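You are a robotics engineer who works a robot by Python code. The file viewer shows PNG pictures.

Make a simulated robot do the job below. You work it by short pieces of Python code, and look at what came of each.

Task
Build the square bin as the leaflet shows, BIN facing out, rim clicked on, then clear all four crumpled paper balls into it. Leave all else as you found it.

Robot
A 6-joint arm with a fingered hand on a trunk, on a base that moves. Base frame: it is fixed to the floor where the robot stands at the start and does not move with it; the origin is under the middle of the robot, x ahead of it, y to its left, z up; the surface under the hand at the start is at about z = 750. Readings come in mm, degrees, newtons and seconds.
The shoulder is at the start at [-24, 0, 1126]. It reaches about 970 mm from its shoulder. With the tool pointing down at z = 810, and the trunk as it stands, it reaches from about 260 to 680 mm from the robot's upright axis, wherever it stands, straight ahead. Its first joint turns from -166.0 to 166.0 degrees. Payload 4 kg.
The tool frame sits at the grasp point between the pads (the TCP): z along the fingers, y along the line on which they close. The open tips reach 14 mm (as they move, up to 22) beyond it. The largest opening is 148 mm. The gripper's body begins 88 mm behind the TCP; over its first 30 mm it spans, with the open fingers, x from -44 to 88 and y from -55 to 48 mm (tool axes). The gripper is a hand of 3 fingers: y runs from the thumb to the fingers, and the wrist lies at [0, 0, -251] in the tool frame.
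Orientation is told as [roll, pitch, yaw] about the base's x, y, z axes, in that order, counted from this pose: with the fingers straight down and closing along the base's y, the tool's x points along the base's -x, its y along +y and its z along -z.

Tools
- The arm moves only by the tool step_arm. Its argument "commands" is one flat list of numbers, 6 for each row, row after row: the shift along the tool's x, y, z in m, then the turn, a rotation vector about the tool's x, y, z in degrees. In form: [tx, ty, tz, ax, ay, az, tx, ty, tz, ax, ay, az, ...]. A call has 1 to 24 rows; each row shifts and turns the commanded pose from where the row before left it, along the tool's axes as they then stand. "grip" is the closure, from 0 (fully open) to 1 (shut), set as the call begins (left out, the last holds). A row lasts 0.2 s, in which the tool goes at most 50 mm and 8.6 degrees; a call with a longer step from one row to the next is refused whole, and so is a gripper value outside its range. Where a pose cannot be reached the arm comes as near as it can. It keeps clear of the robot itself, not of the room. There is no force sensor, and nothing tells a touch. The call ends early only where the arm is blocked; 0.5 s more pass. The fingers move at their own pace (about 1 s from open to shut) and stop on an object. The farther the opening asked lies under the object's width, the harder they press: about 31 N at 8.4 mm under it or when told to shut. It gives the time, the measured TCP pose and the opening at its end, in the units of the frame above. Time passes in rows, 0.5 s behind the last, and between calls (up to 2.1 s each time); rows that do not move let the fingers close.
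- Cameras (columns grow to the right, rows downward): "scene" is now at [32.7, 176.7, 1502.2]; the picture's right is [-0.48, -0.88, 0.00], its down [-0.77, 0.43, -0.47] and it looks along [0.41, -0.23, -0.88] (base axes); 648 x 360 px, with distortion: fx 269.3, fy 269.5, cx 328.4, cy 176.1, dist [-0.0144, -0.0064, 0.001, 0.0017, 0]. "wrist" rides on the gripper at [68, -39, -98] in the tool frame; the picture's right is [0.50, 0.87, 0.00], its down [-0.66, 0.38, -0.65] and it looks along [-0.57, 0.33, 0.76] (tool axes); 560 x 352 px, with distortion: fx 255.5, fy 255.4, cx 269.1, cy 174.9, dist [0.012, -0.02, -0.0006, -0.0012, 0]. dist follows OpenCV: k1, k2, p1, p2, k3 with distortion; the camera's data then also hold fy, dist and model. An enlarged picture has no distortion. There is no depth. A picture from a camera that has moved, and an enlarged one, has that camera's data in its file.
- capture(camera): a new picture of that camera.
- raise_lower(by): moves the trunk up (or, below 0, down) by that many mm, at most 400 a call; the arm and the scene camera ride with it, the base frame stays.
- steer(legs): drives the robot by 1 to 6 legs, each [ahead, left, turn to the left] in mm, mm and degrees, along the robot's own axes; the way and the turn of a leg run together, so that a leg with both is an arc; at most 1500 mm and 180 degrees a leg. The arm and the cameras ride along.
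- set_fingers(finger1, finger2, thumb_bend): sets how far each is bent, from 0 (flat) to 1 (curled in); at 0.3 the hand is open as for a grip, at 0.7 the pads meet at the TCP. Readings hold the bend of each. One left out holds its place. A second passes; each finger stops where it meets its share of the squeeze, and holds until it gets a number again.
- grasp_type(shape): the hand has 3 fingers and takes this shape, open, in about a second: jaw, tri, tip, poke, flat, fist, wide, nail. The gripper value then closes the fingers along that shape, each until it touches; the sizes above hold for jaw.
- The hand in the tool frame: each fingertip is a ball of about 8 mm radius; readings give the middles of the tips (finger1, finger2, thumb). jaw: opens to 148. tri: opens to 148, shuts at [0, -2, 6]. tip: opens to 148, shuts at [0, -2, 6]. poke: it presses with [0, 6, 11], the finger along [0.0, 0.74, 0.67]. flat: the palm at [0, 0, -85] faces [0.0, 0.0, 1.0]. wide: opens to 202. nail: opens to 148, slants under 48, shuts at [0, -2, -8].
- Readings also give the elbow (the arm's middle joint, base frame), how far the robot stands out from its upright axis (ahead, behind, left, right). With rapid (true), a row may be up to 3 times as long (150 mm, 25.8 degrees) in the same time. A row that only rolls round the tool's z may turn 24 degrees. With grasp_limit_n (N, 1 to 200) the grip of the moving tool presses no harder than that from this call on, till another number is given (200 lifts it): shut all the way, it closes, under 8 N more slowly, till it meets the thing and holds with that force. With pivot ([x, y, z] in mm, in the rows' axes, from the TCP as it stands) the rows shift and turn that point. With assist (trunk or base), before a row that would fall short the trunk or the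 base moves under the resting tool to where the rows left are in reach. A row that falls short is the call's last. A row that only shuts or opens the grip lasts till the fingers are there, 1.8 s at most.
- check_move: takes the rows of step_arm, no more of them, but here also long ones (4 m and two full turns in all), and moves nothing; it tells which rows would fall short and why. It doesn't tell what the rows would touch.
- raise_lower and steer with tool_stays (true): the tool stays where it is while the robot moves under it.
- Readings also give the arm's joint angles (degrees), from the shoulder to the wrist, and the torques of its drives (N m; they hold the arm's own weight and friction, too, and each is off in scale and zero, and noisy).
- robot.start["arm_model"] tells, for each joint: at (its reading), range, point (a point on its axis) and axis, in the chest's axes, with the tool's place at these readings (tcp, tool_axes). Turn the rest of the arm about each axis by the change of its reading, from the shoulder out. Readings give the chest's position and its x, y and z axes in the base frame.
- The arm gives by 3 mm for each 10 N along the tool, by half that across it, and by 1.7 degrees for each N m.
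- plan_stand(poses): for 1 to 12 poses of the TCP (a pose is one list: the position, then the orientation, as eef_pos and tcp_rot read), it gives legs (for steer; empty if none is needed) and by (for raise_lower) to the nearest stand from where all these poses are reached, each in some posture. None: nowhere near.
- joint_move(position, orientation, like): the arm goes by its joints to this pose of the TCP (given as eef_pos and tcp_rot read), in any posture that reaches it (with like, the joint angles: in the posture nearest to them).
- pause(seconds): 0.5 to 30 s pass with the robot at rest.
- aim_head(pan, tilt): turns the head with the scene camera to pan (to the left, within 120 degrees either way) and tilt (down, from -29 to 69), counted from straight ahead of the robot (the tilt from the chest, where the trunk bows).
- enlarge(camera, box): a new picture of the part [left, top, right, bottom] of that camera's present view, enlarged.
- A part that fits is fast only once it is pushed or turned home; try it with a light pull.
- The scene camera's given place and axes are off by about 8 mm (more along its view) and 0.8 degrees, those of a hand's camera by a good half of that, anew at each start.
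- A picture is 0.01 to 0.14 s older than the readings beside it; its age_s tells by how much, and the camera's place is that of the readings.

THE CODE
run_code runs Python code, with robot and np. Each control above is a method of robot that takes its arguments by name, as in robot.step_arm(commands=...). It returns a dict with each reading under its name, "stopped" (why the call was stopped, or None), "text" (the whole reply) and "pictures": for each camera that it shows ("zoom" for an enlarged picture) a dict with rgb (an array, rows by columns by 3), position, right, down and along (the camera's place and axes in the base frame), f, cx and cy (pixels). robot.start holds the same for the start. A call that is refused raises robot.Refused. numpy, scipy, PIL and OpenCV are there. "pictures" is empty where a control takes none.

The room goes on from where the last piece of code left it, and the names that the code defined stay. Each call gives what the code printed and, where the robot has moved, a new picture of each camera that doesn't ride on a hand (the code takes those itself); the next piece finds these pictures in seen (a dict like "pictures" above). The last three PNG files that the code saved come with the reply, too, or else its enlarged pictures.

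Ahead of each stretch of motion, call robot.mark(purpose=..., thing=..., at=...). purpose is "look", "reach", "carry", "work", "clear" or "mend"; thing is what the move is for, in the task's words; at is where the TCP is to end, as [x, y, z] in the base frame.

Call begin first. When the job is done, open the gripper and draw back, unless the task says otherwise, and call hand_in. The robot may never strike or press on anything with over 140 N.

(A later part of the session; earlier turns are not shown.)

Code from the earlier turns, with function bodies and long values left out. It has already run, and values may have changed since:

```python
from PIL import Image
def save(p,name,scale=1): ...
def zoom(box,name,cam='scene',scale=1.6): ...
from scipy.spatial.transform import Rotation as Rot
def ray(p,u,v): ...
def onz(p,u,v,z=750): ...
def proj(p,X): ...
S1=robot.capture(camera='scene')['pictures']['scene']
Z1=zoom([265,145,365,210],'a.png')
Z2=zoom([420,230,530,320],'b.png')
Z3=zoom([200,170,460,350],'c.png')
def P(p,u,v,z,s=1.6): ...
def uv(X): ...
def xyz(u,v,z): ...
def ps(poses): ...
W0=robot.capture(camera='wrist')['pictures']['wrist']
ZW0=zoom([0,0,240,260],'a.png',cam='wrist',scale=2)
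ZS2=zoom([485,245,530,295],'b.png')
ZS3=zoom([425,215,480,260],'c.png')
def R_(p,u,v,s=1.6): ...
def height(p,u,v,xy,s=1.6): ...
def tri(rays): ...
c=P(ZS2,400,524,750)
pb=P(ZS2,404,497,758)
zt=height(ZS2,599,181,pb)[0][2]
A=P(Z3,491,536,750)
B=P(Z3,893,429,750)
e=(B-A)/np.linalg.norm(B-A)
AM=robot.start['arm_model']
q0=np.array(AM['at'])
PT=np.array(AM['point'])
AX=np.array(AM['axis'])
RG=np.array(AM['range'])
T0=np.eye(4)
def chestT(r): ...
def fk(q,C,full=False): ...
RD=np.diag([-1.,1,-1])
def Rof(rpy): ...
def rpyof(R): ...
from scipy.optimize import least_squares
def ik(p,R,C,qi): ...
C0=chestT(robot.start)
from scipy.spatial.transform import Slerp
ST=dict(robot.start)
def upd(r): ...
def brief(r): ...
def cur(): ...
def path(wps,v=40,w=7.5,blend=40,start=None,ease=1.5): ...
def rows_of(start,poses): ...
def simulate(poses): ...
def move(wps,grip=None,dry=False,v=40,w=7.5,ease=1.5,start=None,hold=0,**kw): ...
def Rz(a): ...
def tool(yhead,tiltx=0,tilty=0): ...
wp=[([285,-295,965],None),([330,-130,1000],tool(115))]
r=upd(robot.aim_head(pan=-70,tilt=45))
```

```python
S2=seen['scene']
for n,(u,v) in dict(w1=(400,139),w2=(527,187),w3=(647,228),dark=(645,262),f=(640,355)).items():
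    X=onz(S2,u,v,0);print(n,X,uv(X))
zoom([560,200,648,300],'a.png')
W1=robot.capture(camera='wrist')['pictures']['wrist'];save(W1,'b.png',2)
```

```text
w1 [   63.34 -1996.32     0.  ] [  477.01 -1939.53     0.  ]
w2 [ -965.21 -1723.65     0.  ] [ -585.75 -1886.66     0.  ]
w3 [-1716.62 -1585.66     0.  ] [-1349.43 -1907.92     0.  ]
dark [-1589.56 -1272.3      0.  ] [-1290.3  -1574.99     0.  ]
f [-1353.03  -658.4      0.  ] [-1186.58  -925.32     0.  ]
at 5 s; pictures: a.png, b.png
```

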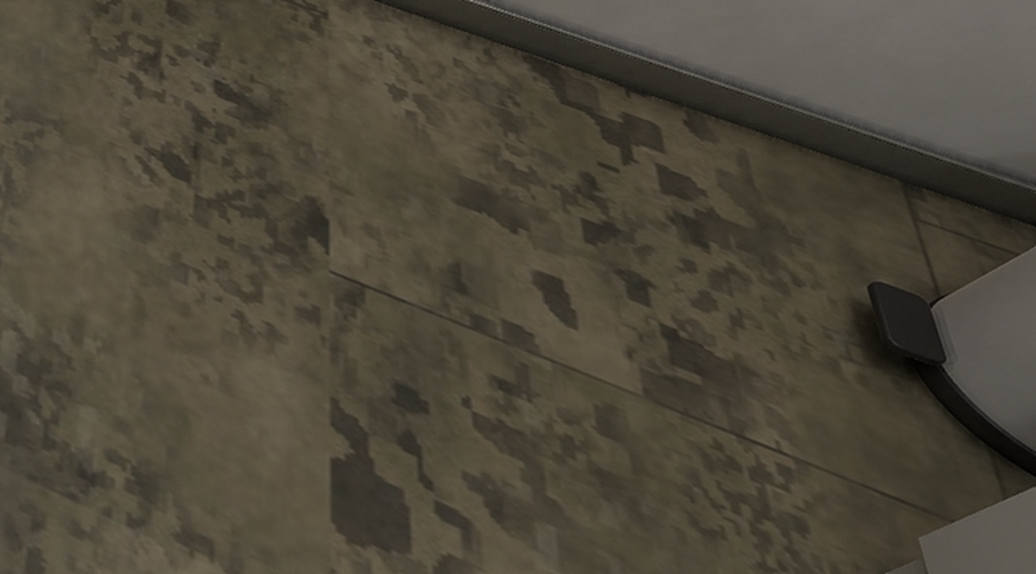

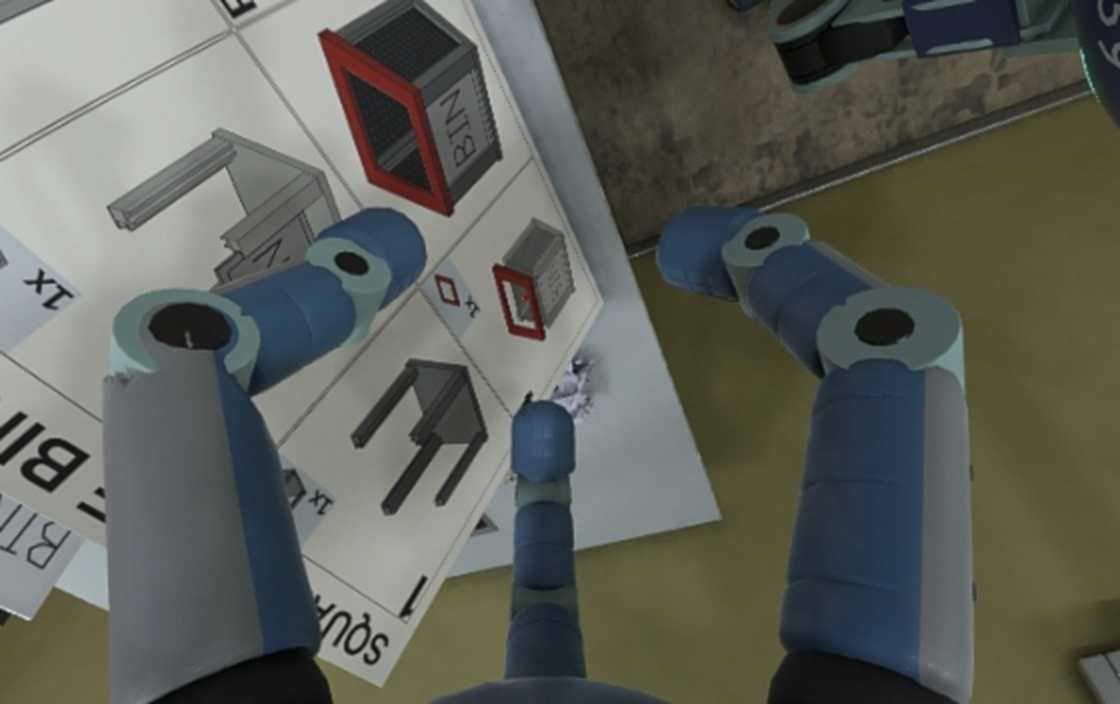

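```python
robot.mark(purpose='reach',thing='bin base',at=[float(x) for x in xyz(560,-750,1000)])
r=upd(robot.steer(legs=[[-90,-780,-12],[0,-542,90],[45,-85,0]]));brief(r)
x,y,h=r['robot x, y, heading'];print(uv(np.array([x,y,0])),h+12)
r=upd(robot.aim_head(pan=-10,tilt=45))
```

```text
t 18.5 stopped: None | pos [380.3, -865.3, 1000.5] rot [-0.1, 0.0, 102.7] w 66.1 | q [21.2, 5.2, 0.0, 126.2, 4.1, 41.5, -139.1] | tau [-0.15, -11.39, 1.02, -3.36, -0.15, 0.03, 0.13] | robot [183.7, -1157.0, 77.8] trunk [-275.0, 41.0]
[  420.24 -1093.52     0.  ] 89.8
at 20 s; pictures: scene
```

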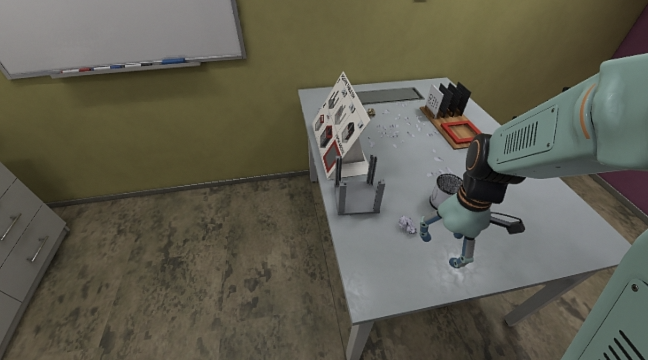

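```python
S3=seen['scene'];print({k:v for k,v in S3.items() if k!='rgb'})
Z4=zoom([320,150,400,220],'a.png')
Z5=zoom([300,60,500,250],'b.png')
Z6=zoom([415,75,495,150],'c.png')
print(uv(onz(S3,407,225,772)))
```

```text
{'position': array([    7.3, -1059.1,  1526.1]), 'right': array([ 0.93, -0.38,  0.  ]), 'down': array([-0.27, -0.65, -0.71]), 'along': array([ 0.27,  0.66, -0.71]), 'f': 269.3, 'cx': 328.4, 'cy': 176.1, 'fy': 269.5, 'dist': array([-0.01, -0.01,  0.  ,  0.  ,  0.  ]), 'model': 'radial', 'age_s': 0.042}
[ 578.73 -565.88  772.  ]
at 20 s; pictures: a.png, b.png, c.png
```

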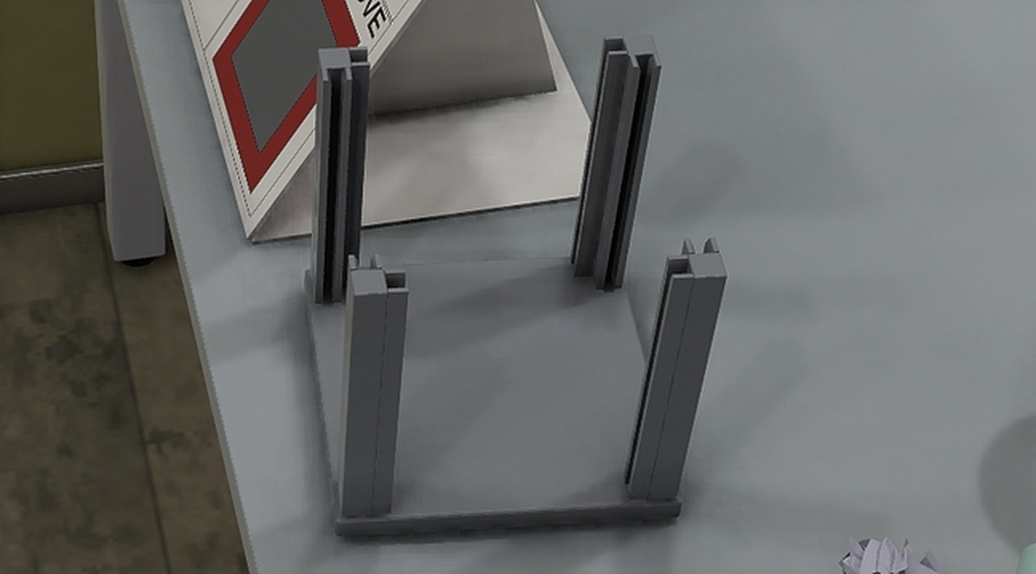

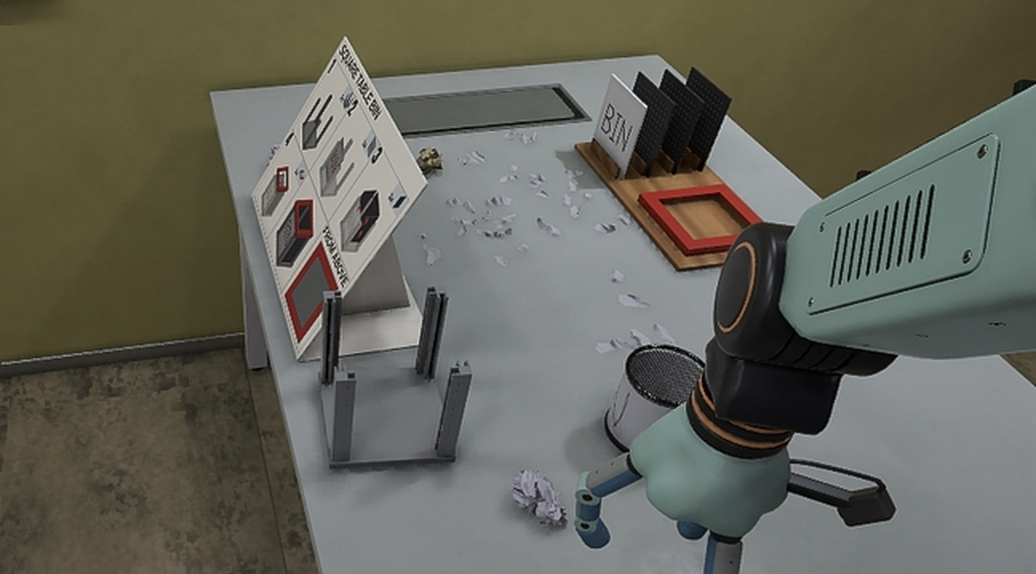

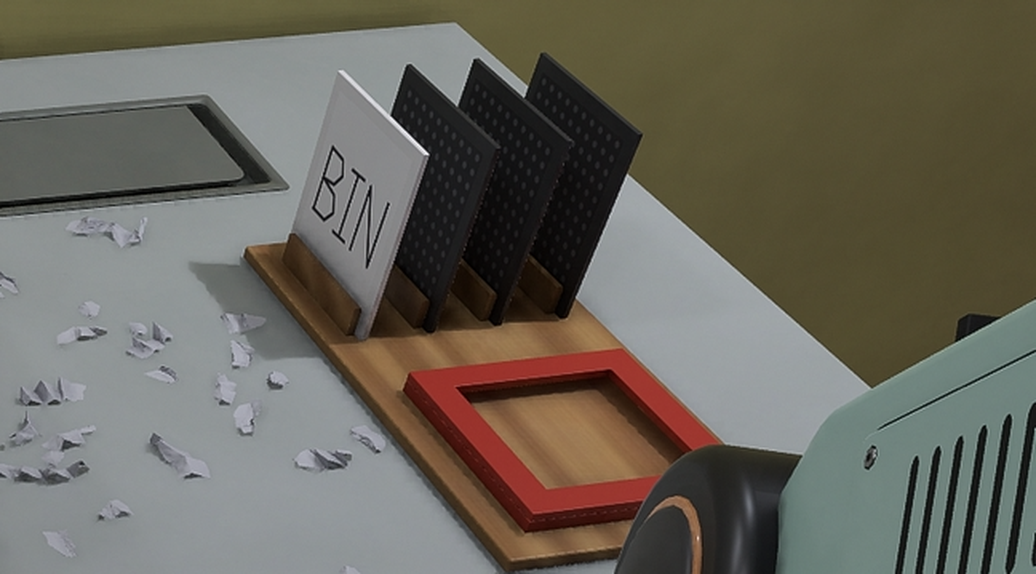

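```python
def corr(p,e):
    # apply mount error e (tx,ty,tz mm, rx,ry,rz deg in camera axes)
    Rc=np.array([p['right'],p['down'],p['along']]).T
    u_,_,vt=np.linalg.svd(Rc);Rc=u_@vt
    Rn=Rc@Rot.from_rotvec(np.radians(e[3:6])).as_matrix()
    q=dict(p);q['position']=np.array(p['position'])+Rc@e[:3];q['right'],q['down'],q['along']=Rn.T
    return q
SG=dict(FL=(-1,1),FR=(-1,-1),BL=(1,1),BR=(1,-1))
def bpt(b,post,a_,b_,z):
    # b=(cx,cy,yaw,z0); a_,b_ = half-extents along base axes
    s=SG[post];return np.array([b[0],b[1],b[3]])+Rz(b[2])@np.array([s[0]*a_,s[1]*b_,z])
def px(u,v,s=1.6): return np.array([(u+.5)/s-.5,(v+.5)/s-.5])
OB=[] # (pic,cam,uv,fn)
def add(p,cam,u,v,fn,s=1.6): OB.append((p,cam,px(u,v,s),fn))
top=lambda post,da=0,db=0:(lambda m:bpt(m['b'],post,m['ho']-da,m['ho']-db,m['H']))
pl=lambda post,t:(lambda m:bpt(m['b'],post,m['hp'],m['hp'],m['tp']*t))
for post,(u,v) in dict(FR=(355,293),BR=(726,276),FL=(319,48),BL=(653,36)).items(): add(Z4,'s',u,v,top(post))
add(Z4,'s',337,534,pl('FR',0));add(Z4,'s',679,516,pl('BR',0));add(Z4,'s',336,521,pl('FR',1));add(Z4,'s',682,502,pl('BR',1))
add(ZS2,'s',599,181,top('FR'));add(ZS2,'s',400,524,pl('FR',0));add(ZS2,'s',409,503,pl('FR',1));add(ZS3,'s',407,173,top('BL'));add(Z2,'s',381,421,pl('FL',0))
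add(ZW0,'w',569,176,pl('FL',0),2)
FREE={}
def free(n,X0): 
    FREE[n]=np.array(X0,float);return lambda m:m[n]
f=free('binTL',xyz(992,168,900));add(Z1,'s',206,241,f);add(Z6,'s',341,71,f)
f=free('binTR',xyz(992,51,900));add(Z1,'s',447,211,f);add(Z6,'s',427,155,f)
f=free('p4TR',xyz(1137,55,900));add(Z1,'s',397,68,f);add(Z6,'s',639,135,f)
f=free('p4TL',xyz(1137,171,900));add(Z1,'s',179,94,f);add(Z6,'s',541,54,f)
f=free('rimFL',xyz(990,-5,778));add(Z1,'s',566,394,f);add(Z6,'s',409,373,f)
f=free('rimBL',xyz(1140,-3,778));add(Z1,'s',509,238,f);add(Z6,'s',624,349,f)
f=free('rimFR',xyz(991,-158,778));add(Z1,'s',845,354,f);add(Z6,'s',531,516,f)
f=free('leafTR',xyz(525,-273,1009));add(Z3,'s',868,126,f);add(Z5,'s',428,183,f)
f=free('leafTL',xyz(520,123,1009));add(Z3,'s',446,200,f);add(Z5,'s',345,37,f)
f=free('leafBR',xyz(375,-276,750));add(Z2,'s',345,477,f);add(Z4,'s',250,238,f);add(ZW0,'w',682,189,f,2)
f=free('tBL',xyz(1322,520,750));add(Z6,'s',456,23,f);add(S1,'s',211,170,f,1);
def unpack(x):
    m=dict(es=x[:6],ew=x[6:12],b=x[12:16],ho=x[16],H=x[17],hp=x[18],tp=x[19])
    for i,n in enumerate(FREE): m[n]=x[20+3*i:23+3*i]
    return m
def res(x):
    m=unpack(x);o=[]
    for p,cam,uvp,fn in OB:
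        q=corr(p,m['es'] if cam=='s' else m['ew']);o+=list((proj(q,fn(m))[0]-uvp)/p['f']*1000/0.8)
    o+=list(m['es']/np.array([5,5,8,.5,.5,.5]))+list(m['ew']/np.array([3,3,4,.3,.3,.3]))
    return np.array(o)
x0=np.r_[np.zeros(12),373,-482,-18,750,73,147,75,8,np.concatenate(list(FREE.values()))]
s=least_squares(res,x0);M=unpack(s.x)
for k,v in M.items(): print(k,np.round(v,2),uv(v) if k in FREE else '')
print(s.fun.round(1))
```

```text
es [ 1.77  0.42 -4.06  0.35  0.66 -0.07] 
ew [-4.13 -1.46 -3.05  0.08 -0.28  0.16] 
b [ 364.53 -490.46  -18.4   758.15] 
ho 72.9 
H 148.49 
hp 75.01 
tp 8.95 
binTL [1005.15  -56.83  903.68] [995.   153.39 903.68]
binTR [ 981.87 -172.32  903.42] [996.24  35.59 903.42]
p4TR [1127.91 -201.03  902.57] [1145.06   37.86  902.57]
p4TL [1149.98  -85.86  902.6 ] [1142.7   155.11  902.6 ]
rimFL [ 968.26 -229.29  780.07] [994.77 -22.97 780.07]
rimBL [1119.7  -260.38  779.71] [1149.36  -21.89  779.71]
rimFR [ 937.04 -380.23  779.49] [ 995.61 -177.1   779.49]
leafTR [ 450.04 -385.31 1017.1 ] [ 520.31 -283.32 1017.1 ]
leafTL [ 526.21    4.5  1019.49] [ 513.77  113.8  1019.49]
leafBR [ 301.56 -358.44  757.67] [ 369.49 -287.91  757.67]
tBL [1390.39  216.31  758.98] [1315.03  500.66  758.98]
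[-0.1  0.2  0.4 -0.   0.6  0.4 -0.3 -0.4 -0.  -0.7  0.  -0.7  1.  -0.5
 -0.  -0.   0.4 -0.3 -0.1  0.1  1.   1.2  0.1  0.4 -2.2 -1.3  0.1 -0.7
 -0.  -0.1 -0.1  0.1 -0.1 -0.3 -0.2  0.3 -0.2 -1.  -0.5  0.7 -0.2 -0.9
 -0.5  0.8  0.1  0.5  0.3 -0.4 -0.1 -0.7 -0.4  0.5  0.3  1.   0.6 -0.7
 -0.2 -0.8 -0.7  0.6  0.2  0.6  0.8 -0.7  0.7  0.4 -1.5  1.5 -0.1  0.7
  0.7 -1.   0.2  1.1  0.4  0.1 -0.5  0.7  1.3 -0.1 -1.4 -0.5 -0.8  0.3
 -0.9  0.5]
at 20 s; pictures: none, as the robot has not moved
```

```python
from PIL import ImageDraw
def overlay(p,name,e=None,pts=(),segs=(),balls=(),scale=2,crop=None):
    q=corr(p,e) if e is not None else p
    im=Image.fromarray(p['rgb']).resize((int(p['rgb'].shape[1]*scale),int(p['rgb'].shape[0]*scale)),Image.LANCZOS);d=ImageDraw.Draw(im)
    S=lambda a:(a+.5)*scale-.5
    for X in pts:
        u,v=S(proj(q,X)[0]);d.ellipse([u-2,v-2,u+2,v+2],outline=(255,0,0))
    for A,B in segs:
        L=np.linspace(A,B,8)
        if ((L-q['position'])@q['along']).min()<10: continue
        d.line([tuple(a) for a in S(proj(q,L))],fill=(0,255,0),width=1)
    for X,rr in balls:
        n=X-q['position'];D=np.linalg.norm(n);n/=D;a=np.cross(n,[0.3,0.5,0.8]);a/=np.linalg.norm(a);b=np.cross(n,a)
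        t=np.linspace(0,2*np.pi,40);C=X-n*rr*rr/D+rr*np.sqrt(1-(rr/D)**2)*(np.outer(np.cos(t),a)+np.outer(np.sin(t),b))
        d.line([tuple(a) for a in S(proj(q,C))],fill=(255,255,0),width=1)
    if crop: im=im.crop(crop)
    im.save(name)
def tips(r=None):
    r=r or ST;return [np.array(r['eef_pos'])+Rof(r['tcp_rot'])@np.array(t) for t in r['fingertips']]
W2=robot.capture(camera='wrist')['pictures']['wrist'];ST2=dict(ST)
overlay(W2,'a.png',balls=[(t,8) for t in tips()],pts=[bpt(M['b'],k,73,73,148.5) for k in SG])
ZF=robot.enlarge(camera='wrist',box=[140,80,420,256])['pictures']['zoom']
overlay(ZF,'b.png',balls=[(t,8) for t in tips()])
ZT=robot.enlarge(camera='scene',box=[410,205,500,275])['pictures']['zoom']
overlay(ZT,'c.png',e=M['es'],balls=[(t,8) for t in tips()],scale=1.6)
print(ST['fingertips'])
```

```text
[[34.8, 21.3, 6.1], [-36.0, 21.3, 5.4], [1.1, -41.9, 6.8]]
at 20 s; pictures: a.png, b.png, c.png
```

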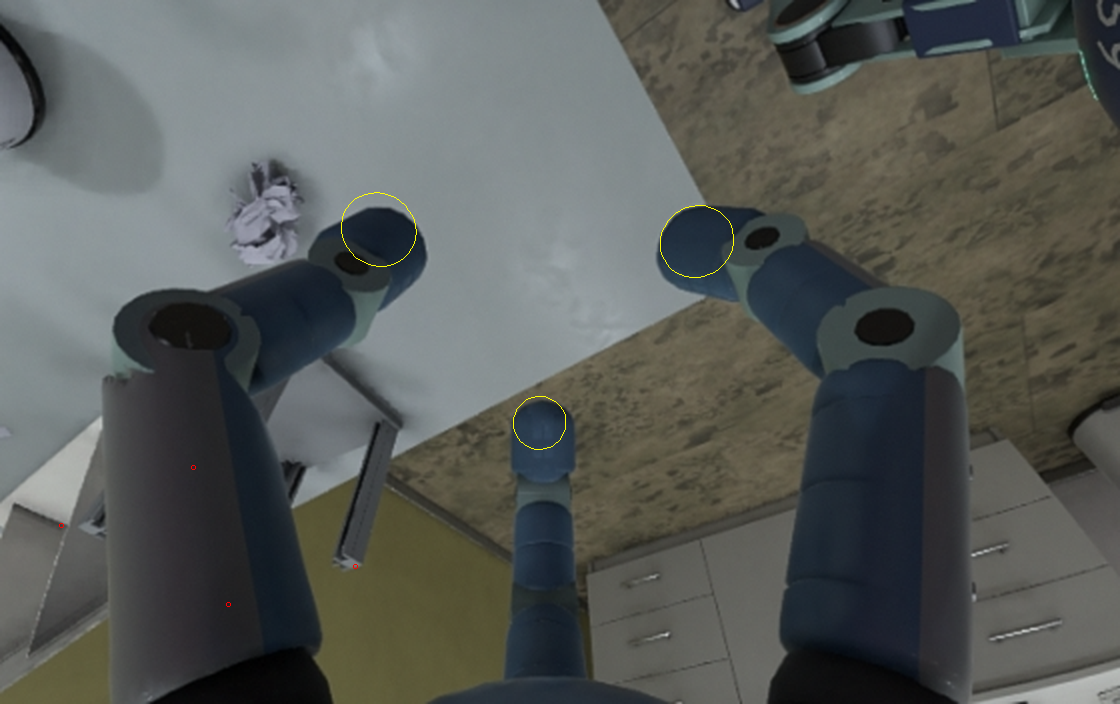

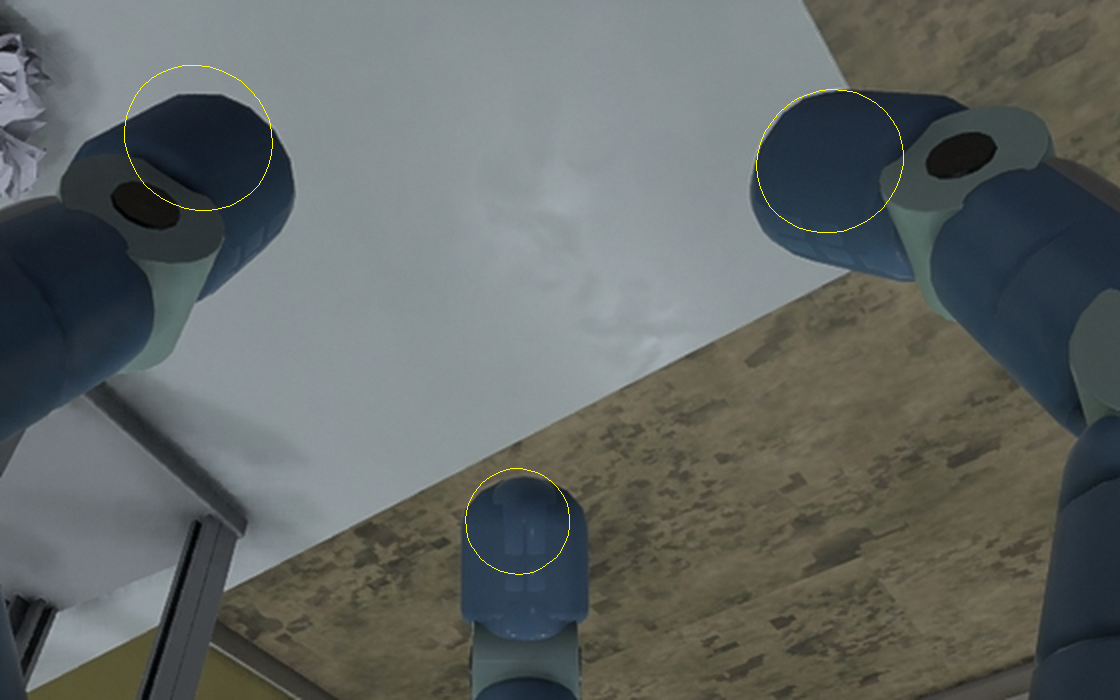

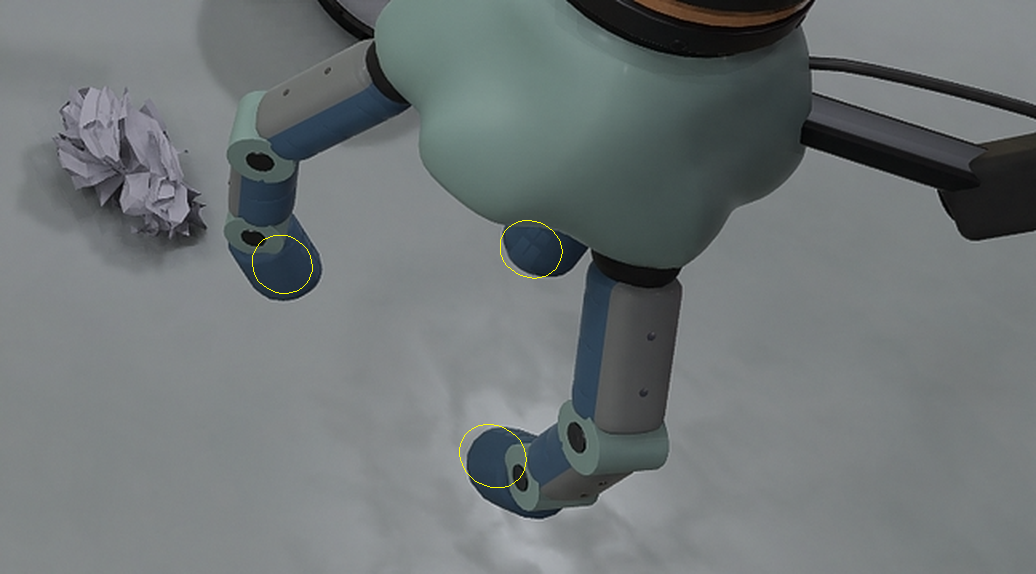

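```python
def toolray(p,u,v,s,r,e=None):
    o,d=R_(corr(p,e) if e is not None else p,u,v,s);R=Rof(r['tcp_rot']);return R.T@(o-np.array(r['eef_pos'])),R.T@d
def onfinger(p,u,v,s,r,f,off):
    o,d=toolray(p,u,v,s,r)
    rad={1:np.array([.866,.5,0]),3:np.array([0,-1.,0])}[f];n={1:np.array([.5,-.866,0]),3:np.array([1.,0,0])}[f]
    X=o+d*(off-o@n)/(d@n);return round(X@rad,1),round(X[2],1)
print('half open: knuckle',onfinger(W2,885,326,2,ST2,1,9),onfinger(W2,189,326,2,ST2,3,9),'distal',onfinger(W2,762,237,2,ST2,1,8),onfinger(W2,352,262,2,ST2,3,8))
print('open: knuckle',onfinger(W0,938,325,2,robot.start,1,9),onfinger(W0,156,326,2,robot.start,3,9),'distal',onfinger(W0,903,190,2,robot.start,1,8),onfinger(W0,178,192,2,robot.start,3,8))
b=M['b']
g=bpt(b,'FR',73-8.2,73-8.2,148.5);print('post',g)
yh=b[2]+225
for tx in (18,-18):
    R=tool(yh,tx);print(tx,R[:,2],R[:,1])
```

```text
half open: knuckle (np.float64(57.0), np.float64(-45.9)) (np.float64(56.9), np.float64(-46.1)) distal (np.float64(50.9), np.float64(-15.2)) (np.float64(43.3), np.float64(-17.8))
open: knuckle (np.float64(65.8), np.float64(-46.6)) (np.float64(62.7), np.float64(-44.8)) distal (np.float64(76.8), np.float64(-15.6)) (np.float64(74.8), np.float64(-14.3))
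post [ 282.58 -531.49  906.65]
18 [ 0.28  0.14 -0.95] [-0.85 -0.43 -0.31]
-18 [-0.28 -0.14 -0.95] [-0.85 -0.43  0.31]
at 20 s; pictures: none, as the robot has not moved
```

```python
Rg=tool(yh,18)
gc=bpt(b,'FR',73-8.4,73-8.4,148.5-18)-6*Rg[:,2]
pre=gc+np.array([0,0,48])
wp=[(pre+[10,-50,25],Rg),(pre,Rg,25)]
move(wp,dry=True)
robot.mark(purpose='reach',thing='bin base',at=gc.tolist())
r=move(wp);print(pre,rpyof(Rg))
W3=robot.capture(camera='wrist')['pictures']['wrist'];ST3=dict(ST)
def base_segs(b,H=148.5,ho=73,tp=9):
    segs=[]
    prof=[(0,0),(20,0),(20,2.3),(12,2.3),(12,9.7),(20,9.7),(20,12),(12,12),(12,20),(9.7,20),(9.7,12),(2.3,12),(2.3,20),(0,20),(0,0)]
    for k in SG:
        Q=[bpt(b,k,ho-a,ho-c,H) for a,c in prof];segs+=list(zip(Q[:-1],Q[1:]))
        segs.append((bpt(b,k,ho,ho,H),bpt(b,k,ho,ho,tp)))
    o=['FL','FR','BR','BL','FL']
    for k,l in zip(o[:-1],o[1:]): segs.append((bpt(b,k,75,75,tp),bpt(b,l,75,75,tp)))
    return segs
overlay(W3,'a.png',segs=base_segs(b));save(W3,'b.png',2)
```

```text
rows 12 ik err 0.0 qmin [  -9.44    5.63    0.     74.6   -22.96   39.2  -137.2 ] qmax [  19.65   41.72    0.    125.35    3.19   49.31 -105.33] qend [  -9.44   41.72    0.     74.6   -22.46   49.31 -105.8 ]
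every row is in reach
fingertips at the last pose, as now bent (base frame): [[280.0, -572.0, 930.0], [248.0, -508.0, 930.0], [318.0, -513.0, 949.0]]
t 23.0 stopped: None | pos [281.2, -532.6, 941.5] rot [-18.1, 0.0, 116.7] w 66.1 | q [-9.3, 41.7, 0.0, 74.8, -22.6, 49.1, -105.8] | tau [-1.58, -23.47, 0.69, -4.18, -0.4, -0.05, 0.14] | robot [184.0, -1157.0, 77.8] trunk [-275.0, 41.0]
[ 281.18 -532.19  942.35] [-18.    0.  116.6]
at 23 s; pictures: scene, a.png, b.png
```

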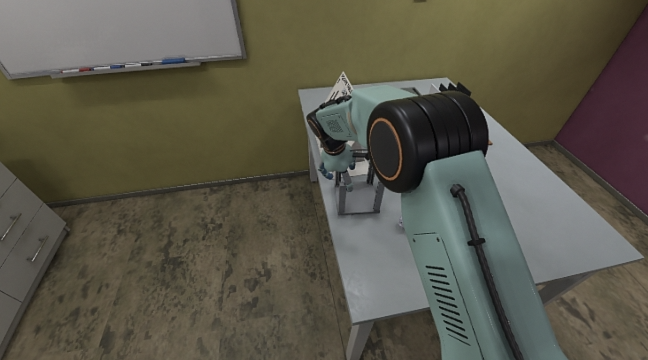

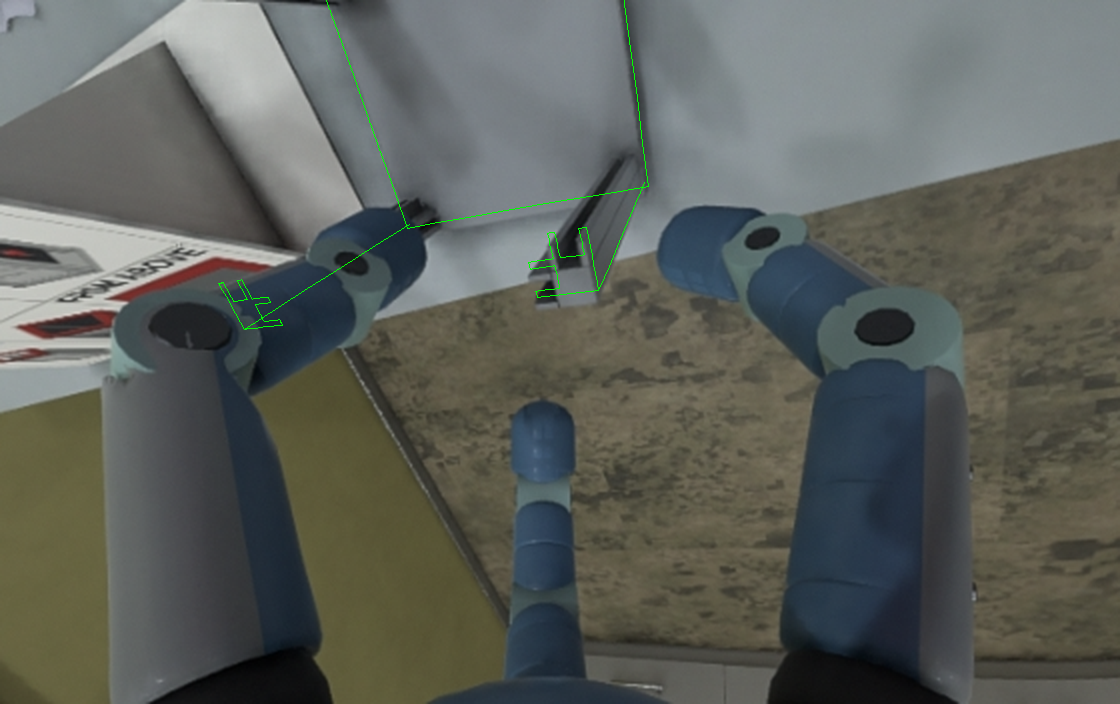

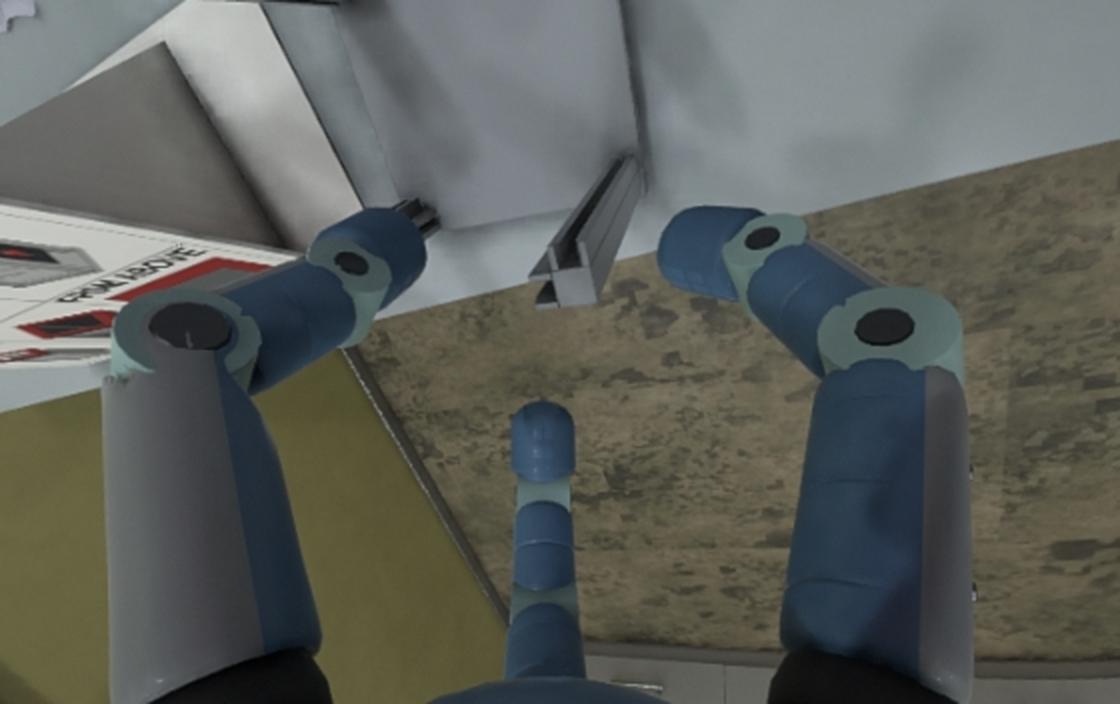

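```python
ZW3=zoom([225,65,365,165],'a.png',cam='wrist',scale=2)
save(W2,'tmp.png',6);Image.open('tmp.png').crop((900,1020,1400,1760)).save('b.png')
ZS4=zoom([310,150,390,220],'c.png')
```

```text
at 23 s; pictures: a.png, b.png, c.png
```

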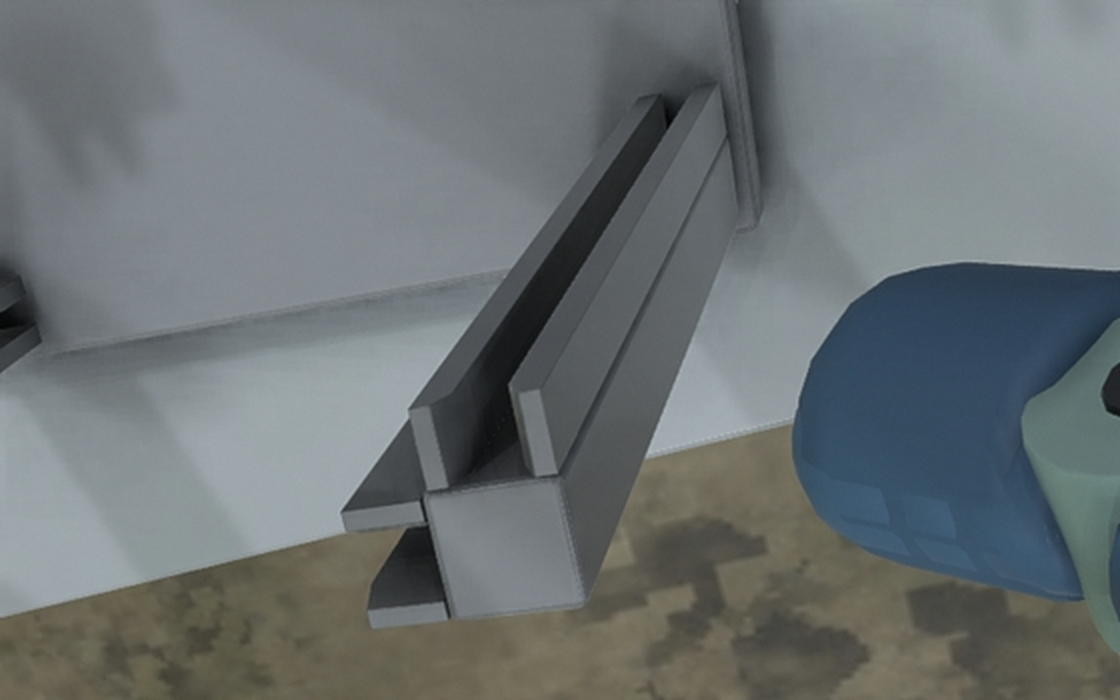

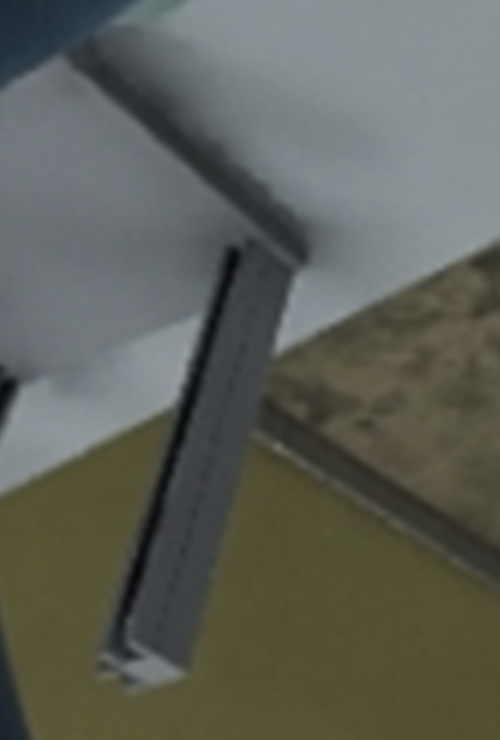

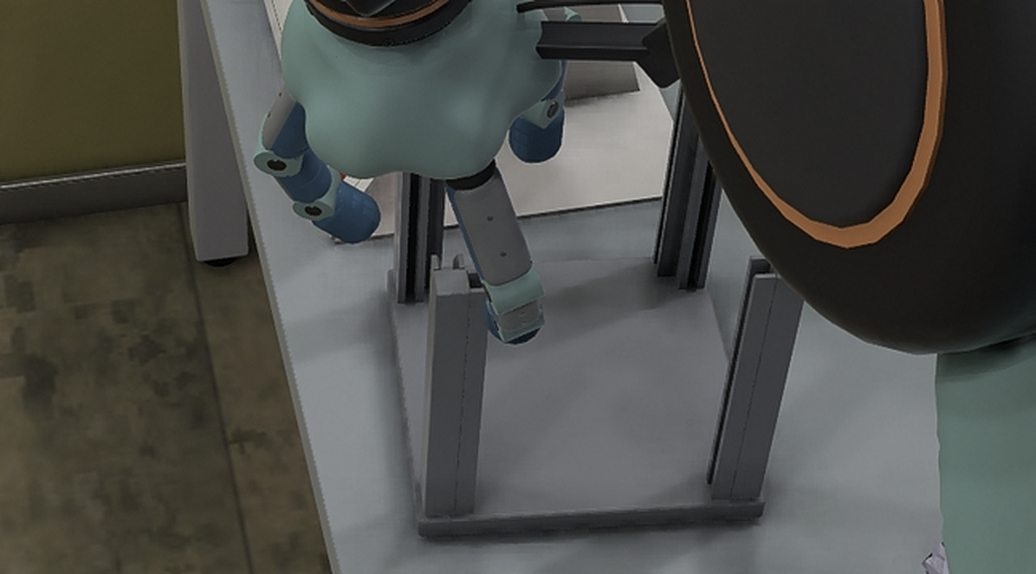

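```python
OB=[o if len(o)==5 else (*o,0.8) for o in OB]
def add(p,cam,u,v,fn,s=1.6,sig=0.8): OB.append((p,cam,px(u,v,s),fn,sig))
def res(x):
    m=unpack(x);o=[]
    for p,cam,uvp,fn,sig in OB:
        q=corr(p,m['es'] if cam=='s' else m['ew']);o+=list((proj(q,fn(m))[0]-uvp)/p['f']*1000/sig)
    o+=list(m['es']/np.array([5,5,8,.5,.5,.5]))+list(m['ew']/np.array([3,3,4,.3,.3,.3]))
    return np.array(o)
add(ZW3,'w',585,605,top('FR'),2,2);add(ZW3,'w',752,229,pl('FR',1),2,2)
add(ZW3,'w',719,83,lambda m:bpt(m['b'],'FR',m['ho']-20,m['ho'],m['tp']),2,3)
add(W2,'w',1088,1695,top('FR'),6,2);add(W2,'w',1198,1286,pl('FR',1),6,2)
K=lambda X:(lambda m:X)
t2=tips(ST2);t3=tips(ST3)
add(ZT,'s',503,470,K(t2[0]),sig=3);add(ZT,'s',285,262,K(t2[1]),sig=3);add(ZT,'s',540,243,K(t2[2]),sig=3)
add(ZS4,'s',513,318,K(t3[0]),sig=2.5);add(ZS4,'s',355,214,K(t3[1]),sig=2.5);add(ZS4,'s',536,136,K(t3[2]),sig=2.5)
add(ZF,'w',835,178,K(t2[0]),2,12);add(ZF,'w',524,540,K(t2[1]),2,10);add(ZF,'w',210,178,K(t2[2]),2,12)
s=least_squares(res,s.x);M=unpack(s.x)
for k,v in M.items(): print(k,np.round(v,2),uv(v) if k in FREE else '')
print(s.fun.round(1))
b=M['b'];qq=corr(ZW3,M['ew'])
for n,(u,v) in dict(o=(585,605),a=(564,475),i=(426,493),c=(452,618),l1=(540,389),l1i=(521,391),l2i=(428,406),l2=(410,409)).items():
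    X=P(qq,u,v,b[3]+M['H'],2);print(n,Rz(-b[2])@(X-np.r_[b[:2],b[3]])+[73,73,0])
```

```text
es [-4.27 -0.46 -6.78  0.29  0.87  0.14] 
ew [-1.28 -2.44 -5.4  -0.23  0.05  0.18] 
b [ 363.36 -488.33  -18.72  755.3 ] 
ho 73.35 
H 149.44 
hp 75.34 
tp 8.95 
binTL [1009.71  -55.93  901.65] [999.27 155.22 901.65]
binTR [ 985.68 -171.9   901.38] [999.88  36.79 901.38]
p4TR [1132.38 -201.52  900.45] [1149.54   38.32  900.45]
p4TL [1155.17  -85.86  900.49] [1147.77  156.19  900.49]
rimFL [ 971.86 -229.04  777.19] [998.24 -21.97 777.19]
rimBL [1124.01 -261.08  776.75] [1153.73  -21.68  776.75]
rimFR [ 939.71 -380.61  776.58] [ 998.31 -176.92  776.58]
leafTR [ 449.82 -383.14 1015.98] [ 519.65 -281.25 1015.98]
leafTL [ 528.53    8.04 1018.43] [ 515.31  117.75 1018.43]
leafBR [ 300.46 -355.12  754.82] [ 367.73 -284.89  754.82]
tBL [1398.89  216.92  755.79] [1323.23  503.02  755.79]
[-0.2  0.3  0.4  0.1  0.7  0.4 -0.2 -0.4  0.1 -0.8 -0.3 -0.8  1.  -0.6
 -0.3 -0.1  0.6 -0.1 -0.2  0.1  0.8  1.2 -0.   0.3 -2.3 -1.3  0.1 -0.7
  0.   0.   0.  -0.  -0.1 -0.3 -0.2  0.2 -0.2 -1.  -0.5  0.7 -0.2 -0.8
 -0.4  0.7  0.1  0.5  0.3 -0.4 -0.2 -0.7 -0.4  0.5  0.2  1.   0.6 -0.7
 -0.2 -0.8 -0.7  0.6  0.2  0.8  1.1 -1.   0.7  1.1 -1.7  1.4 -0.4  0.8
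  0.9 -1.3  0.3  1.4 -0.   0.2  0.5 -0.8  0.5 -0.  -1.3 -0.3  1.3  1.1
 -0.  -3.2  1.1 -0.4 -0.2  0.  -1.1 -1.5  1.1  1.1 -0.1  2.1 -0.9  0.7
  0.1 -1.2  1.1 -0.9 -0.9 -0.1 -0.8  0.6  1.7  0.3 -0.4 -0.8 -1.4 -0.8
  0.2  0.6]
o [ -0.28  -0.37 149.44]
a [ 12.44  -0.71 149.44]
i [ 12.33  12.21 149.44]
c [ -0.3   12.47 149.44]
l1 [ 20.48  -0.05 149.44]
l1i [ 20.54   1.64 149.44]
l2i [ 20.36  10.21 149.44]
l2 [ 20.32  11.91 149.44]
at 23 s; pictures: none, as the robot has not moved
```

```python
Rg=tool(b[2]+225,18)
gc=bpt(b,'FR',73.3-8.5,73.3-8.5,M['H']-20)-6*Rg[:,2];print(gc)
r=move([(gc,Rg,22)])
def grip(g,n=1,**kw):
    r=upd(robot.step_arm(commands=[0.0]*6*n,grip=float(g),**kw));brief(r);print(r['fingertips'],r['bend']);return r
r=grip(1.0)
W4=robot.capture(camera='wrist')['pictures']['wrist'];ST4=dict(ST);save(W4,'a.png',2)
robot.mark(purpose='carry',thing='bin base',at=(gc+[0,0,30]).tolist())
p,R=cur()
r=move([(p+[0,0,30],R,10)]);print(r['fingertips'])
W5=robot.capture(camera='wrist')['pictures']['wrist'];ST5=dict(ST);save(W5,'b.png',2)
ZS5=zoom([310,150,390,220],'c.png')
```

```text
[ 279.53 -529.72  890.45]
t 24.2 stopped: None | pos [279.0, -528.6, 891.5] rot [-18.1, 0.0, 116.1] w 66.1 | q [-9.6, 46.6, 0.0, 74.5, -24.4, 45.1, -102.5] | tau [-1.38, -23.49, 1.37, -4.35, -0.34, -0.02, 0.14] | robot [184.0, -1157.0, 77.8] trunk [-275.0, 41.0]
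t 26.7 stopped: None | pos [280.8, -529.9, 890.9] rot [-18.0, 0.1, 116.1] w 14.5 | q [-9.5, 46.7, 0.0, 74.5, -24.2, 45.1, -102.6] | tau [-1.41, -25.43, 0.66, -5.39, -0.36, -0.46, 0.0] | robot [184.0, -1157.0, 77.8] trunk [-275.0, 41.0]
[[11.0, 6.9, 4.9], [-10.7, 6.5, 5.3], [-0.6, -14.4, 4.8]] [0.67, 0.68, 0.66]
t 28.2 stopped: None | pos [278.8, -528.7, 920.2] rot [-17.5, 0.1, 116.2] w 13.7 | q [-9.5, 44.0, 0.0, 73.8, -22.4, 48.3, -104.9] | tau [-1.08, -30.55, 0.51, -7.21, -0.89, -0.34, 0.04] | robot [184.0, -1157.0, 77.8] trunk [-275.0, 41.0]
[[11.0, 6.9, 4.9], [-10.5, 5.8, 4.8], [0.0, -16.1, 5.5]]
at 28 s; pictures: scene, a.png, b.png, c.png
```

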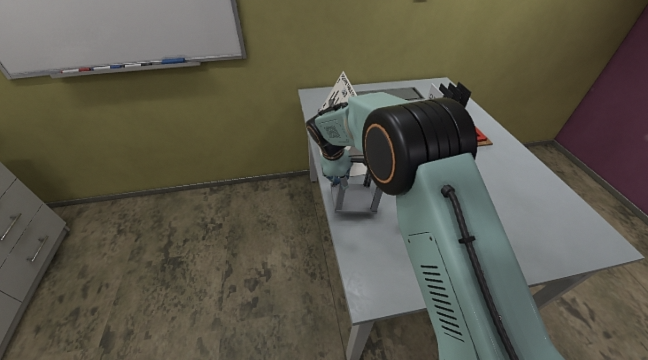

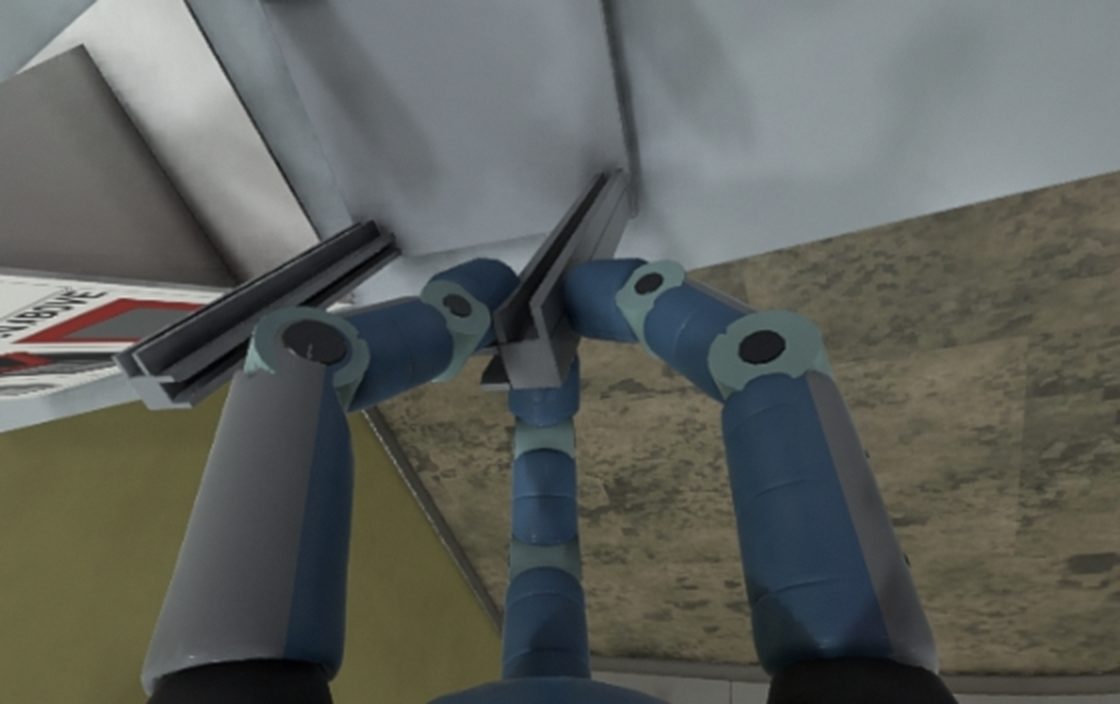

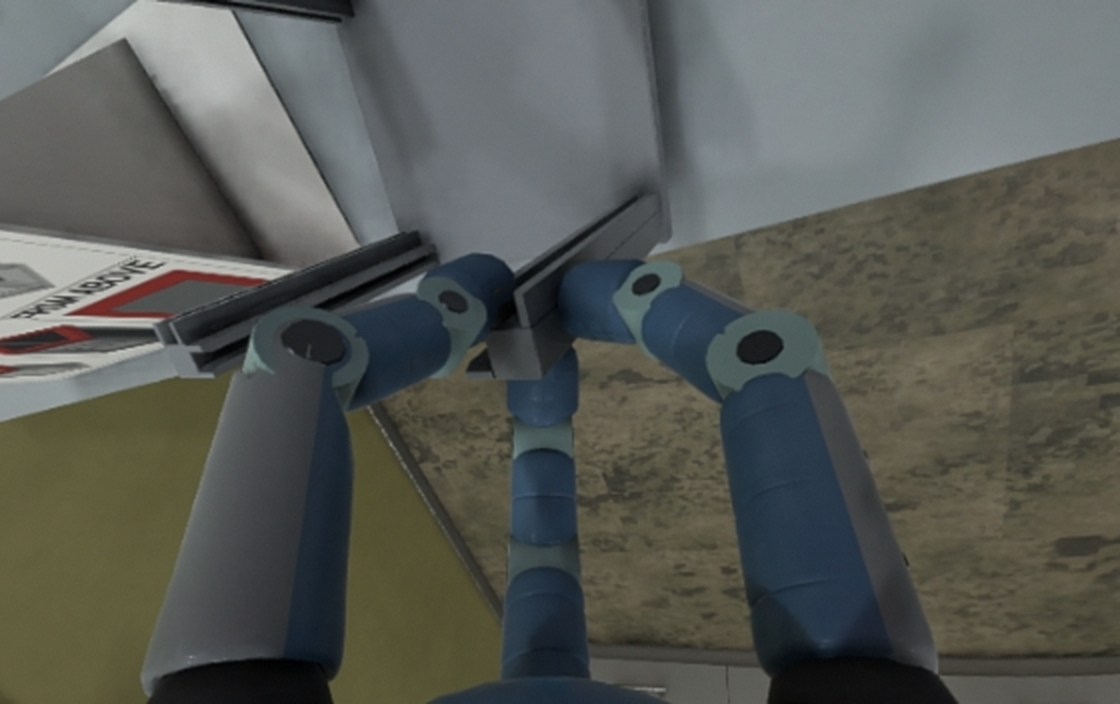

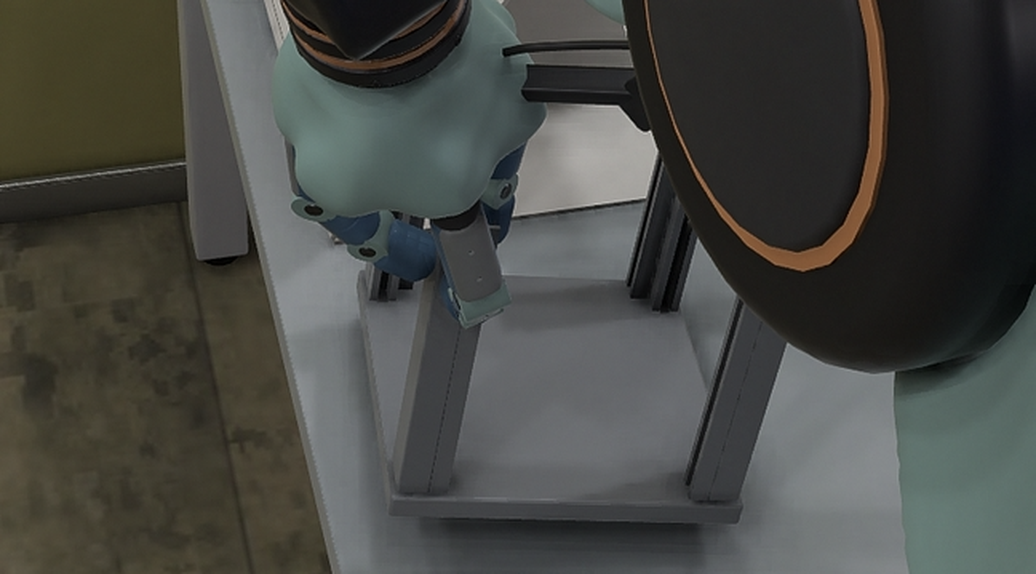

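```python
def jac(q,C):
    T=np.eye(4);J=[];Tt=fk(q,C)
    for i in range(7):
        if i==2: J.append(np.zeros(6));continue
        a=(C@T)[:3,:3]@(AX[i]/np.linalg.norm(AX[i]));p=(C@T@np.r_[PT[i],1])[:3]
        J.append(np.r_[np.cross(a,Tt[:3,3]-p)/1000,a])
        R=Rot.from_rotvec(AX[i]/np.linalg.norm(AX[i])*np.radians(q[i]-q0[i])).as_matrix()
        M_=np.eye(4);M_[:3,:3]=R;M_[:3,3]=PT[i]-R@PT[i];T=T@M_
    return np.array(J)
np.set_printoptions(precision=3)
J=jac(np.array(ST['joint angles']),chestT(ST));print(J[:,2]);print(J[:,3:]@Rof(ST['tcp_rot'])[:,0])
T=np.array([robot.capture(camera='wrist').get('joint torques',[np.nan]*7) for i in range(3)]);print(T)
np.set_printoptions(precision=2)
def fitpose(obs,x0):
    def f(x):
        R=Rot.from_rotvec(np.radians(x[3:])).as_matrix();o=[]
        for q,uvp,X,sig in obs: o+=list((proj(q,R@np.array(X,float)+x[:3])[0]-uvp)/q['f']*1000/sig)
        return np.array(o)
    s=least_squares(f,x0);return s.x,s.fun
sc=lambda p:corr(p,M['es']); wr=lambda p:corr(p,M['ew'])
obs=[(sc(ZS5),px(390,514),(-75,-75,0),1),(sc(ZS5),px(738,523),(75,-75,0),1),(sc(ZS5),px(742,508),(75,-75,9),1),(sc(ZS5),px(360,270),(-75,75,9),1),(wr(W5),px(542,378,2),(-73,-73,149),5),(wr(W5),px(670,240,2),(-75,-75,9),5),(wr(W5),px(181,375,2),(-73,73,149),5)]
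x,f=fitpose(obs,np.r_[b[:2],770,0,0,b[2]]);print(x,f.round(1))
Rb=Rot.from_rotvec(np.radians(x[3:])).as_matrix();print('tilt',np.degrees(np.arccos(Rb[2,2])),[ (k,(x[:3]+Rb@np.array([75*s_[0],75*s_[1],0])).round(1)) for k,s_ in SG.items()])
```

```text
[-0.006 -0.657  0.    -0.34  -0.054 -0.019 -0.   ]
[ 0.102 -0.484  0.    -0.484 -0.721 -0.259  0.   ]
[[nan nan nan nan nan nan nan]
 [nan nan nan nan nan nan nan]
 [nan nan nan nan nan nan nan]]
[ 342.31 -498.51  771.56   -6.51    7.9   -18.56] [ 0.2 -0.7 -0.8 -0.8 -0.5 -0.9  0.4  1.3  0.8 -0.1  0.4  0.3 -0.4 -0.9]
tilt 10.19549346830244 [('FL', array([ 295.1, -403.6,  770.3])), ('FR', array([ 248.8, -544.8,  790.3])), ('BL', array([ 435.9, -452.2,  752.8])), ('BR', array([ 389.6, -593.5,  772.8]))]
at 28 s; pictures: none, as the robot has not moved
```

```python
def onfinger(p,u,v,s,r,f,off):
    o,d=toolray(p,u,v,s,r,M['ew'])
    rad={1:np.array([.866,.5,0]),3:np.array([0,-1.,0])}[f];n={1:np.array([.5,-.866,0]),3:np.array([1.,0,0])}[f]
    X=o+d*(off-o@n)/(d@n);return float(round(X@rad,1)),float(round(X[2],1))
for nm,Wp,Sp,k1,k3,d1,d3 in (('open',W0,robot.start,(938,325),(156,326),(903,190),(178,192)),('half',W2,ST2,(885,326),(189,326),(762,237),(352,262)),('post',W5,ST5,(759,347),(314,342),(646,284),(453,301))):
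    print(nm,Sp['fingertips'],'knuckle',onfinger(Wp,*k1,2,Sp,1,10),onfinger(Wp,*k3,2,Sp,3,10),'distal',onfinger(Wp,*d1,2,Sp,1,9),onfinger(Wp,*d3,2,Sp,3,9))
ZW5=zoom([130,90,410,266],'a.png',cam='wrist',scale=2)
W6=robot.capture(camera='wrist')['pictures']['wrist'];save(W6,'b.png',2)
```

```text
open [[71.6, 41.3, 5.4], [-71.2, 41.3, 5.6], [-0.2, -82.1, 5.5]] knuckle (68.9, -46.0) (67.5, -44.8) distal (80.4, -13.3) (79.9, -12.9)
half [[34.8, 21.3, 6.1], [-36.0, 21.3, 5.4], [1.1, -41.9, 6.8]] knuckle (59.7, -45.1) (61.5, -46.0) distal (53.2, -12.6) (47.1, -16.5)
post [[11.0, 6.9, 4.9], [-10.5, 5.8, 4.8], [0.0, -16.1, 5.5]] knuckle (43.4, -42.1) (47.1, -42.7) distal (29.3, -12.5) (27.2, -17.0)
at 28 s; pictures: a.png, b.png
```

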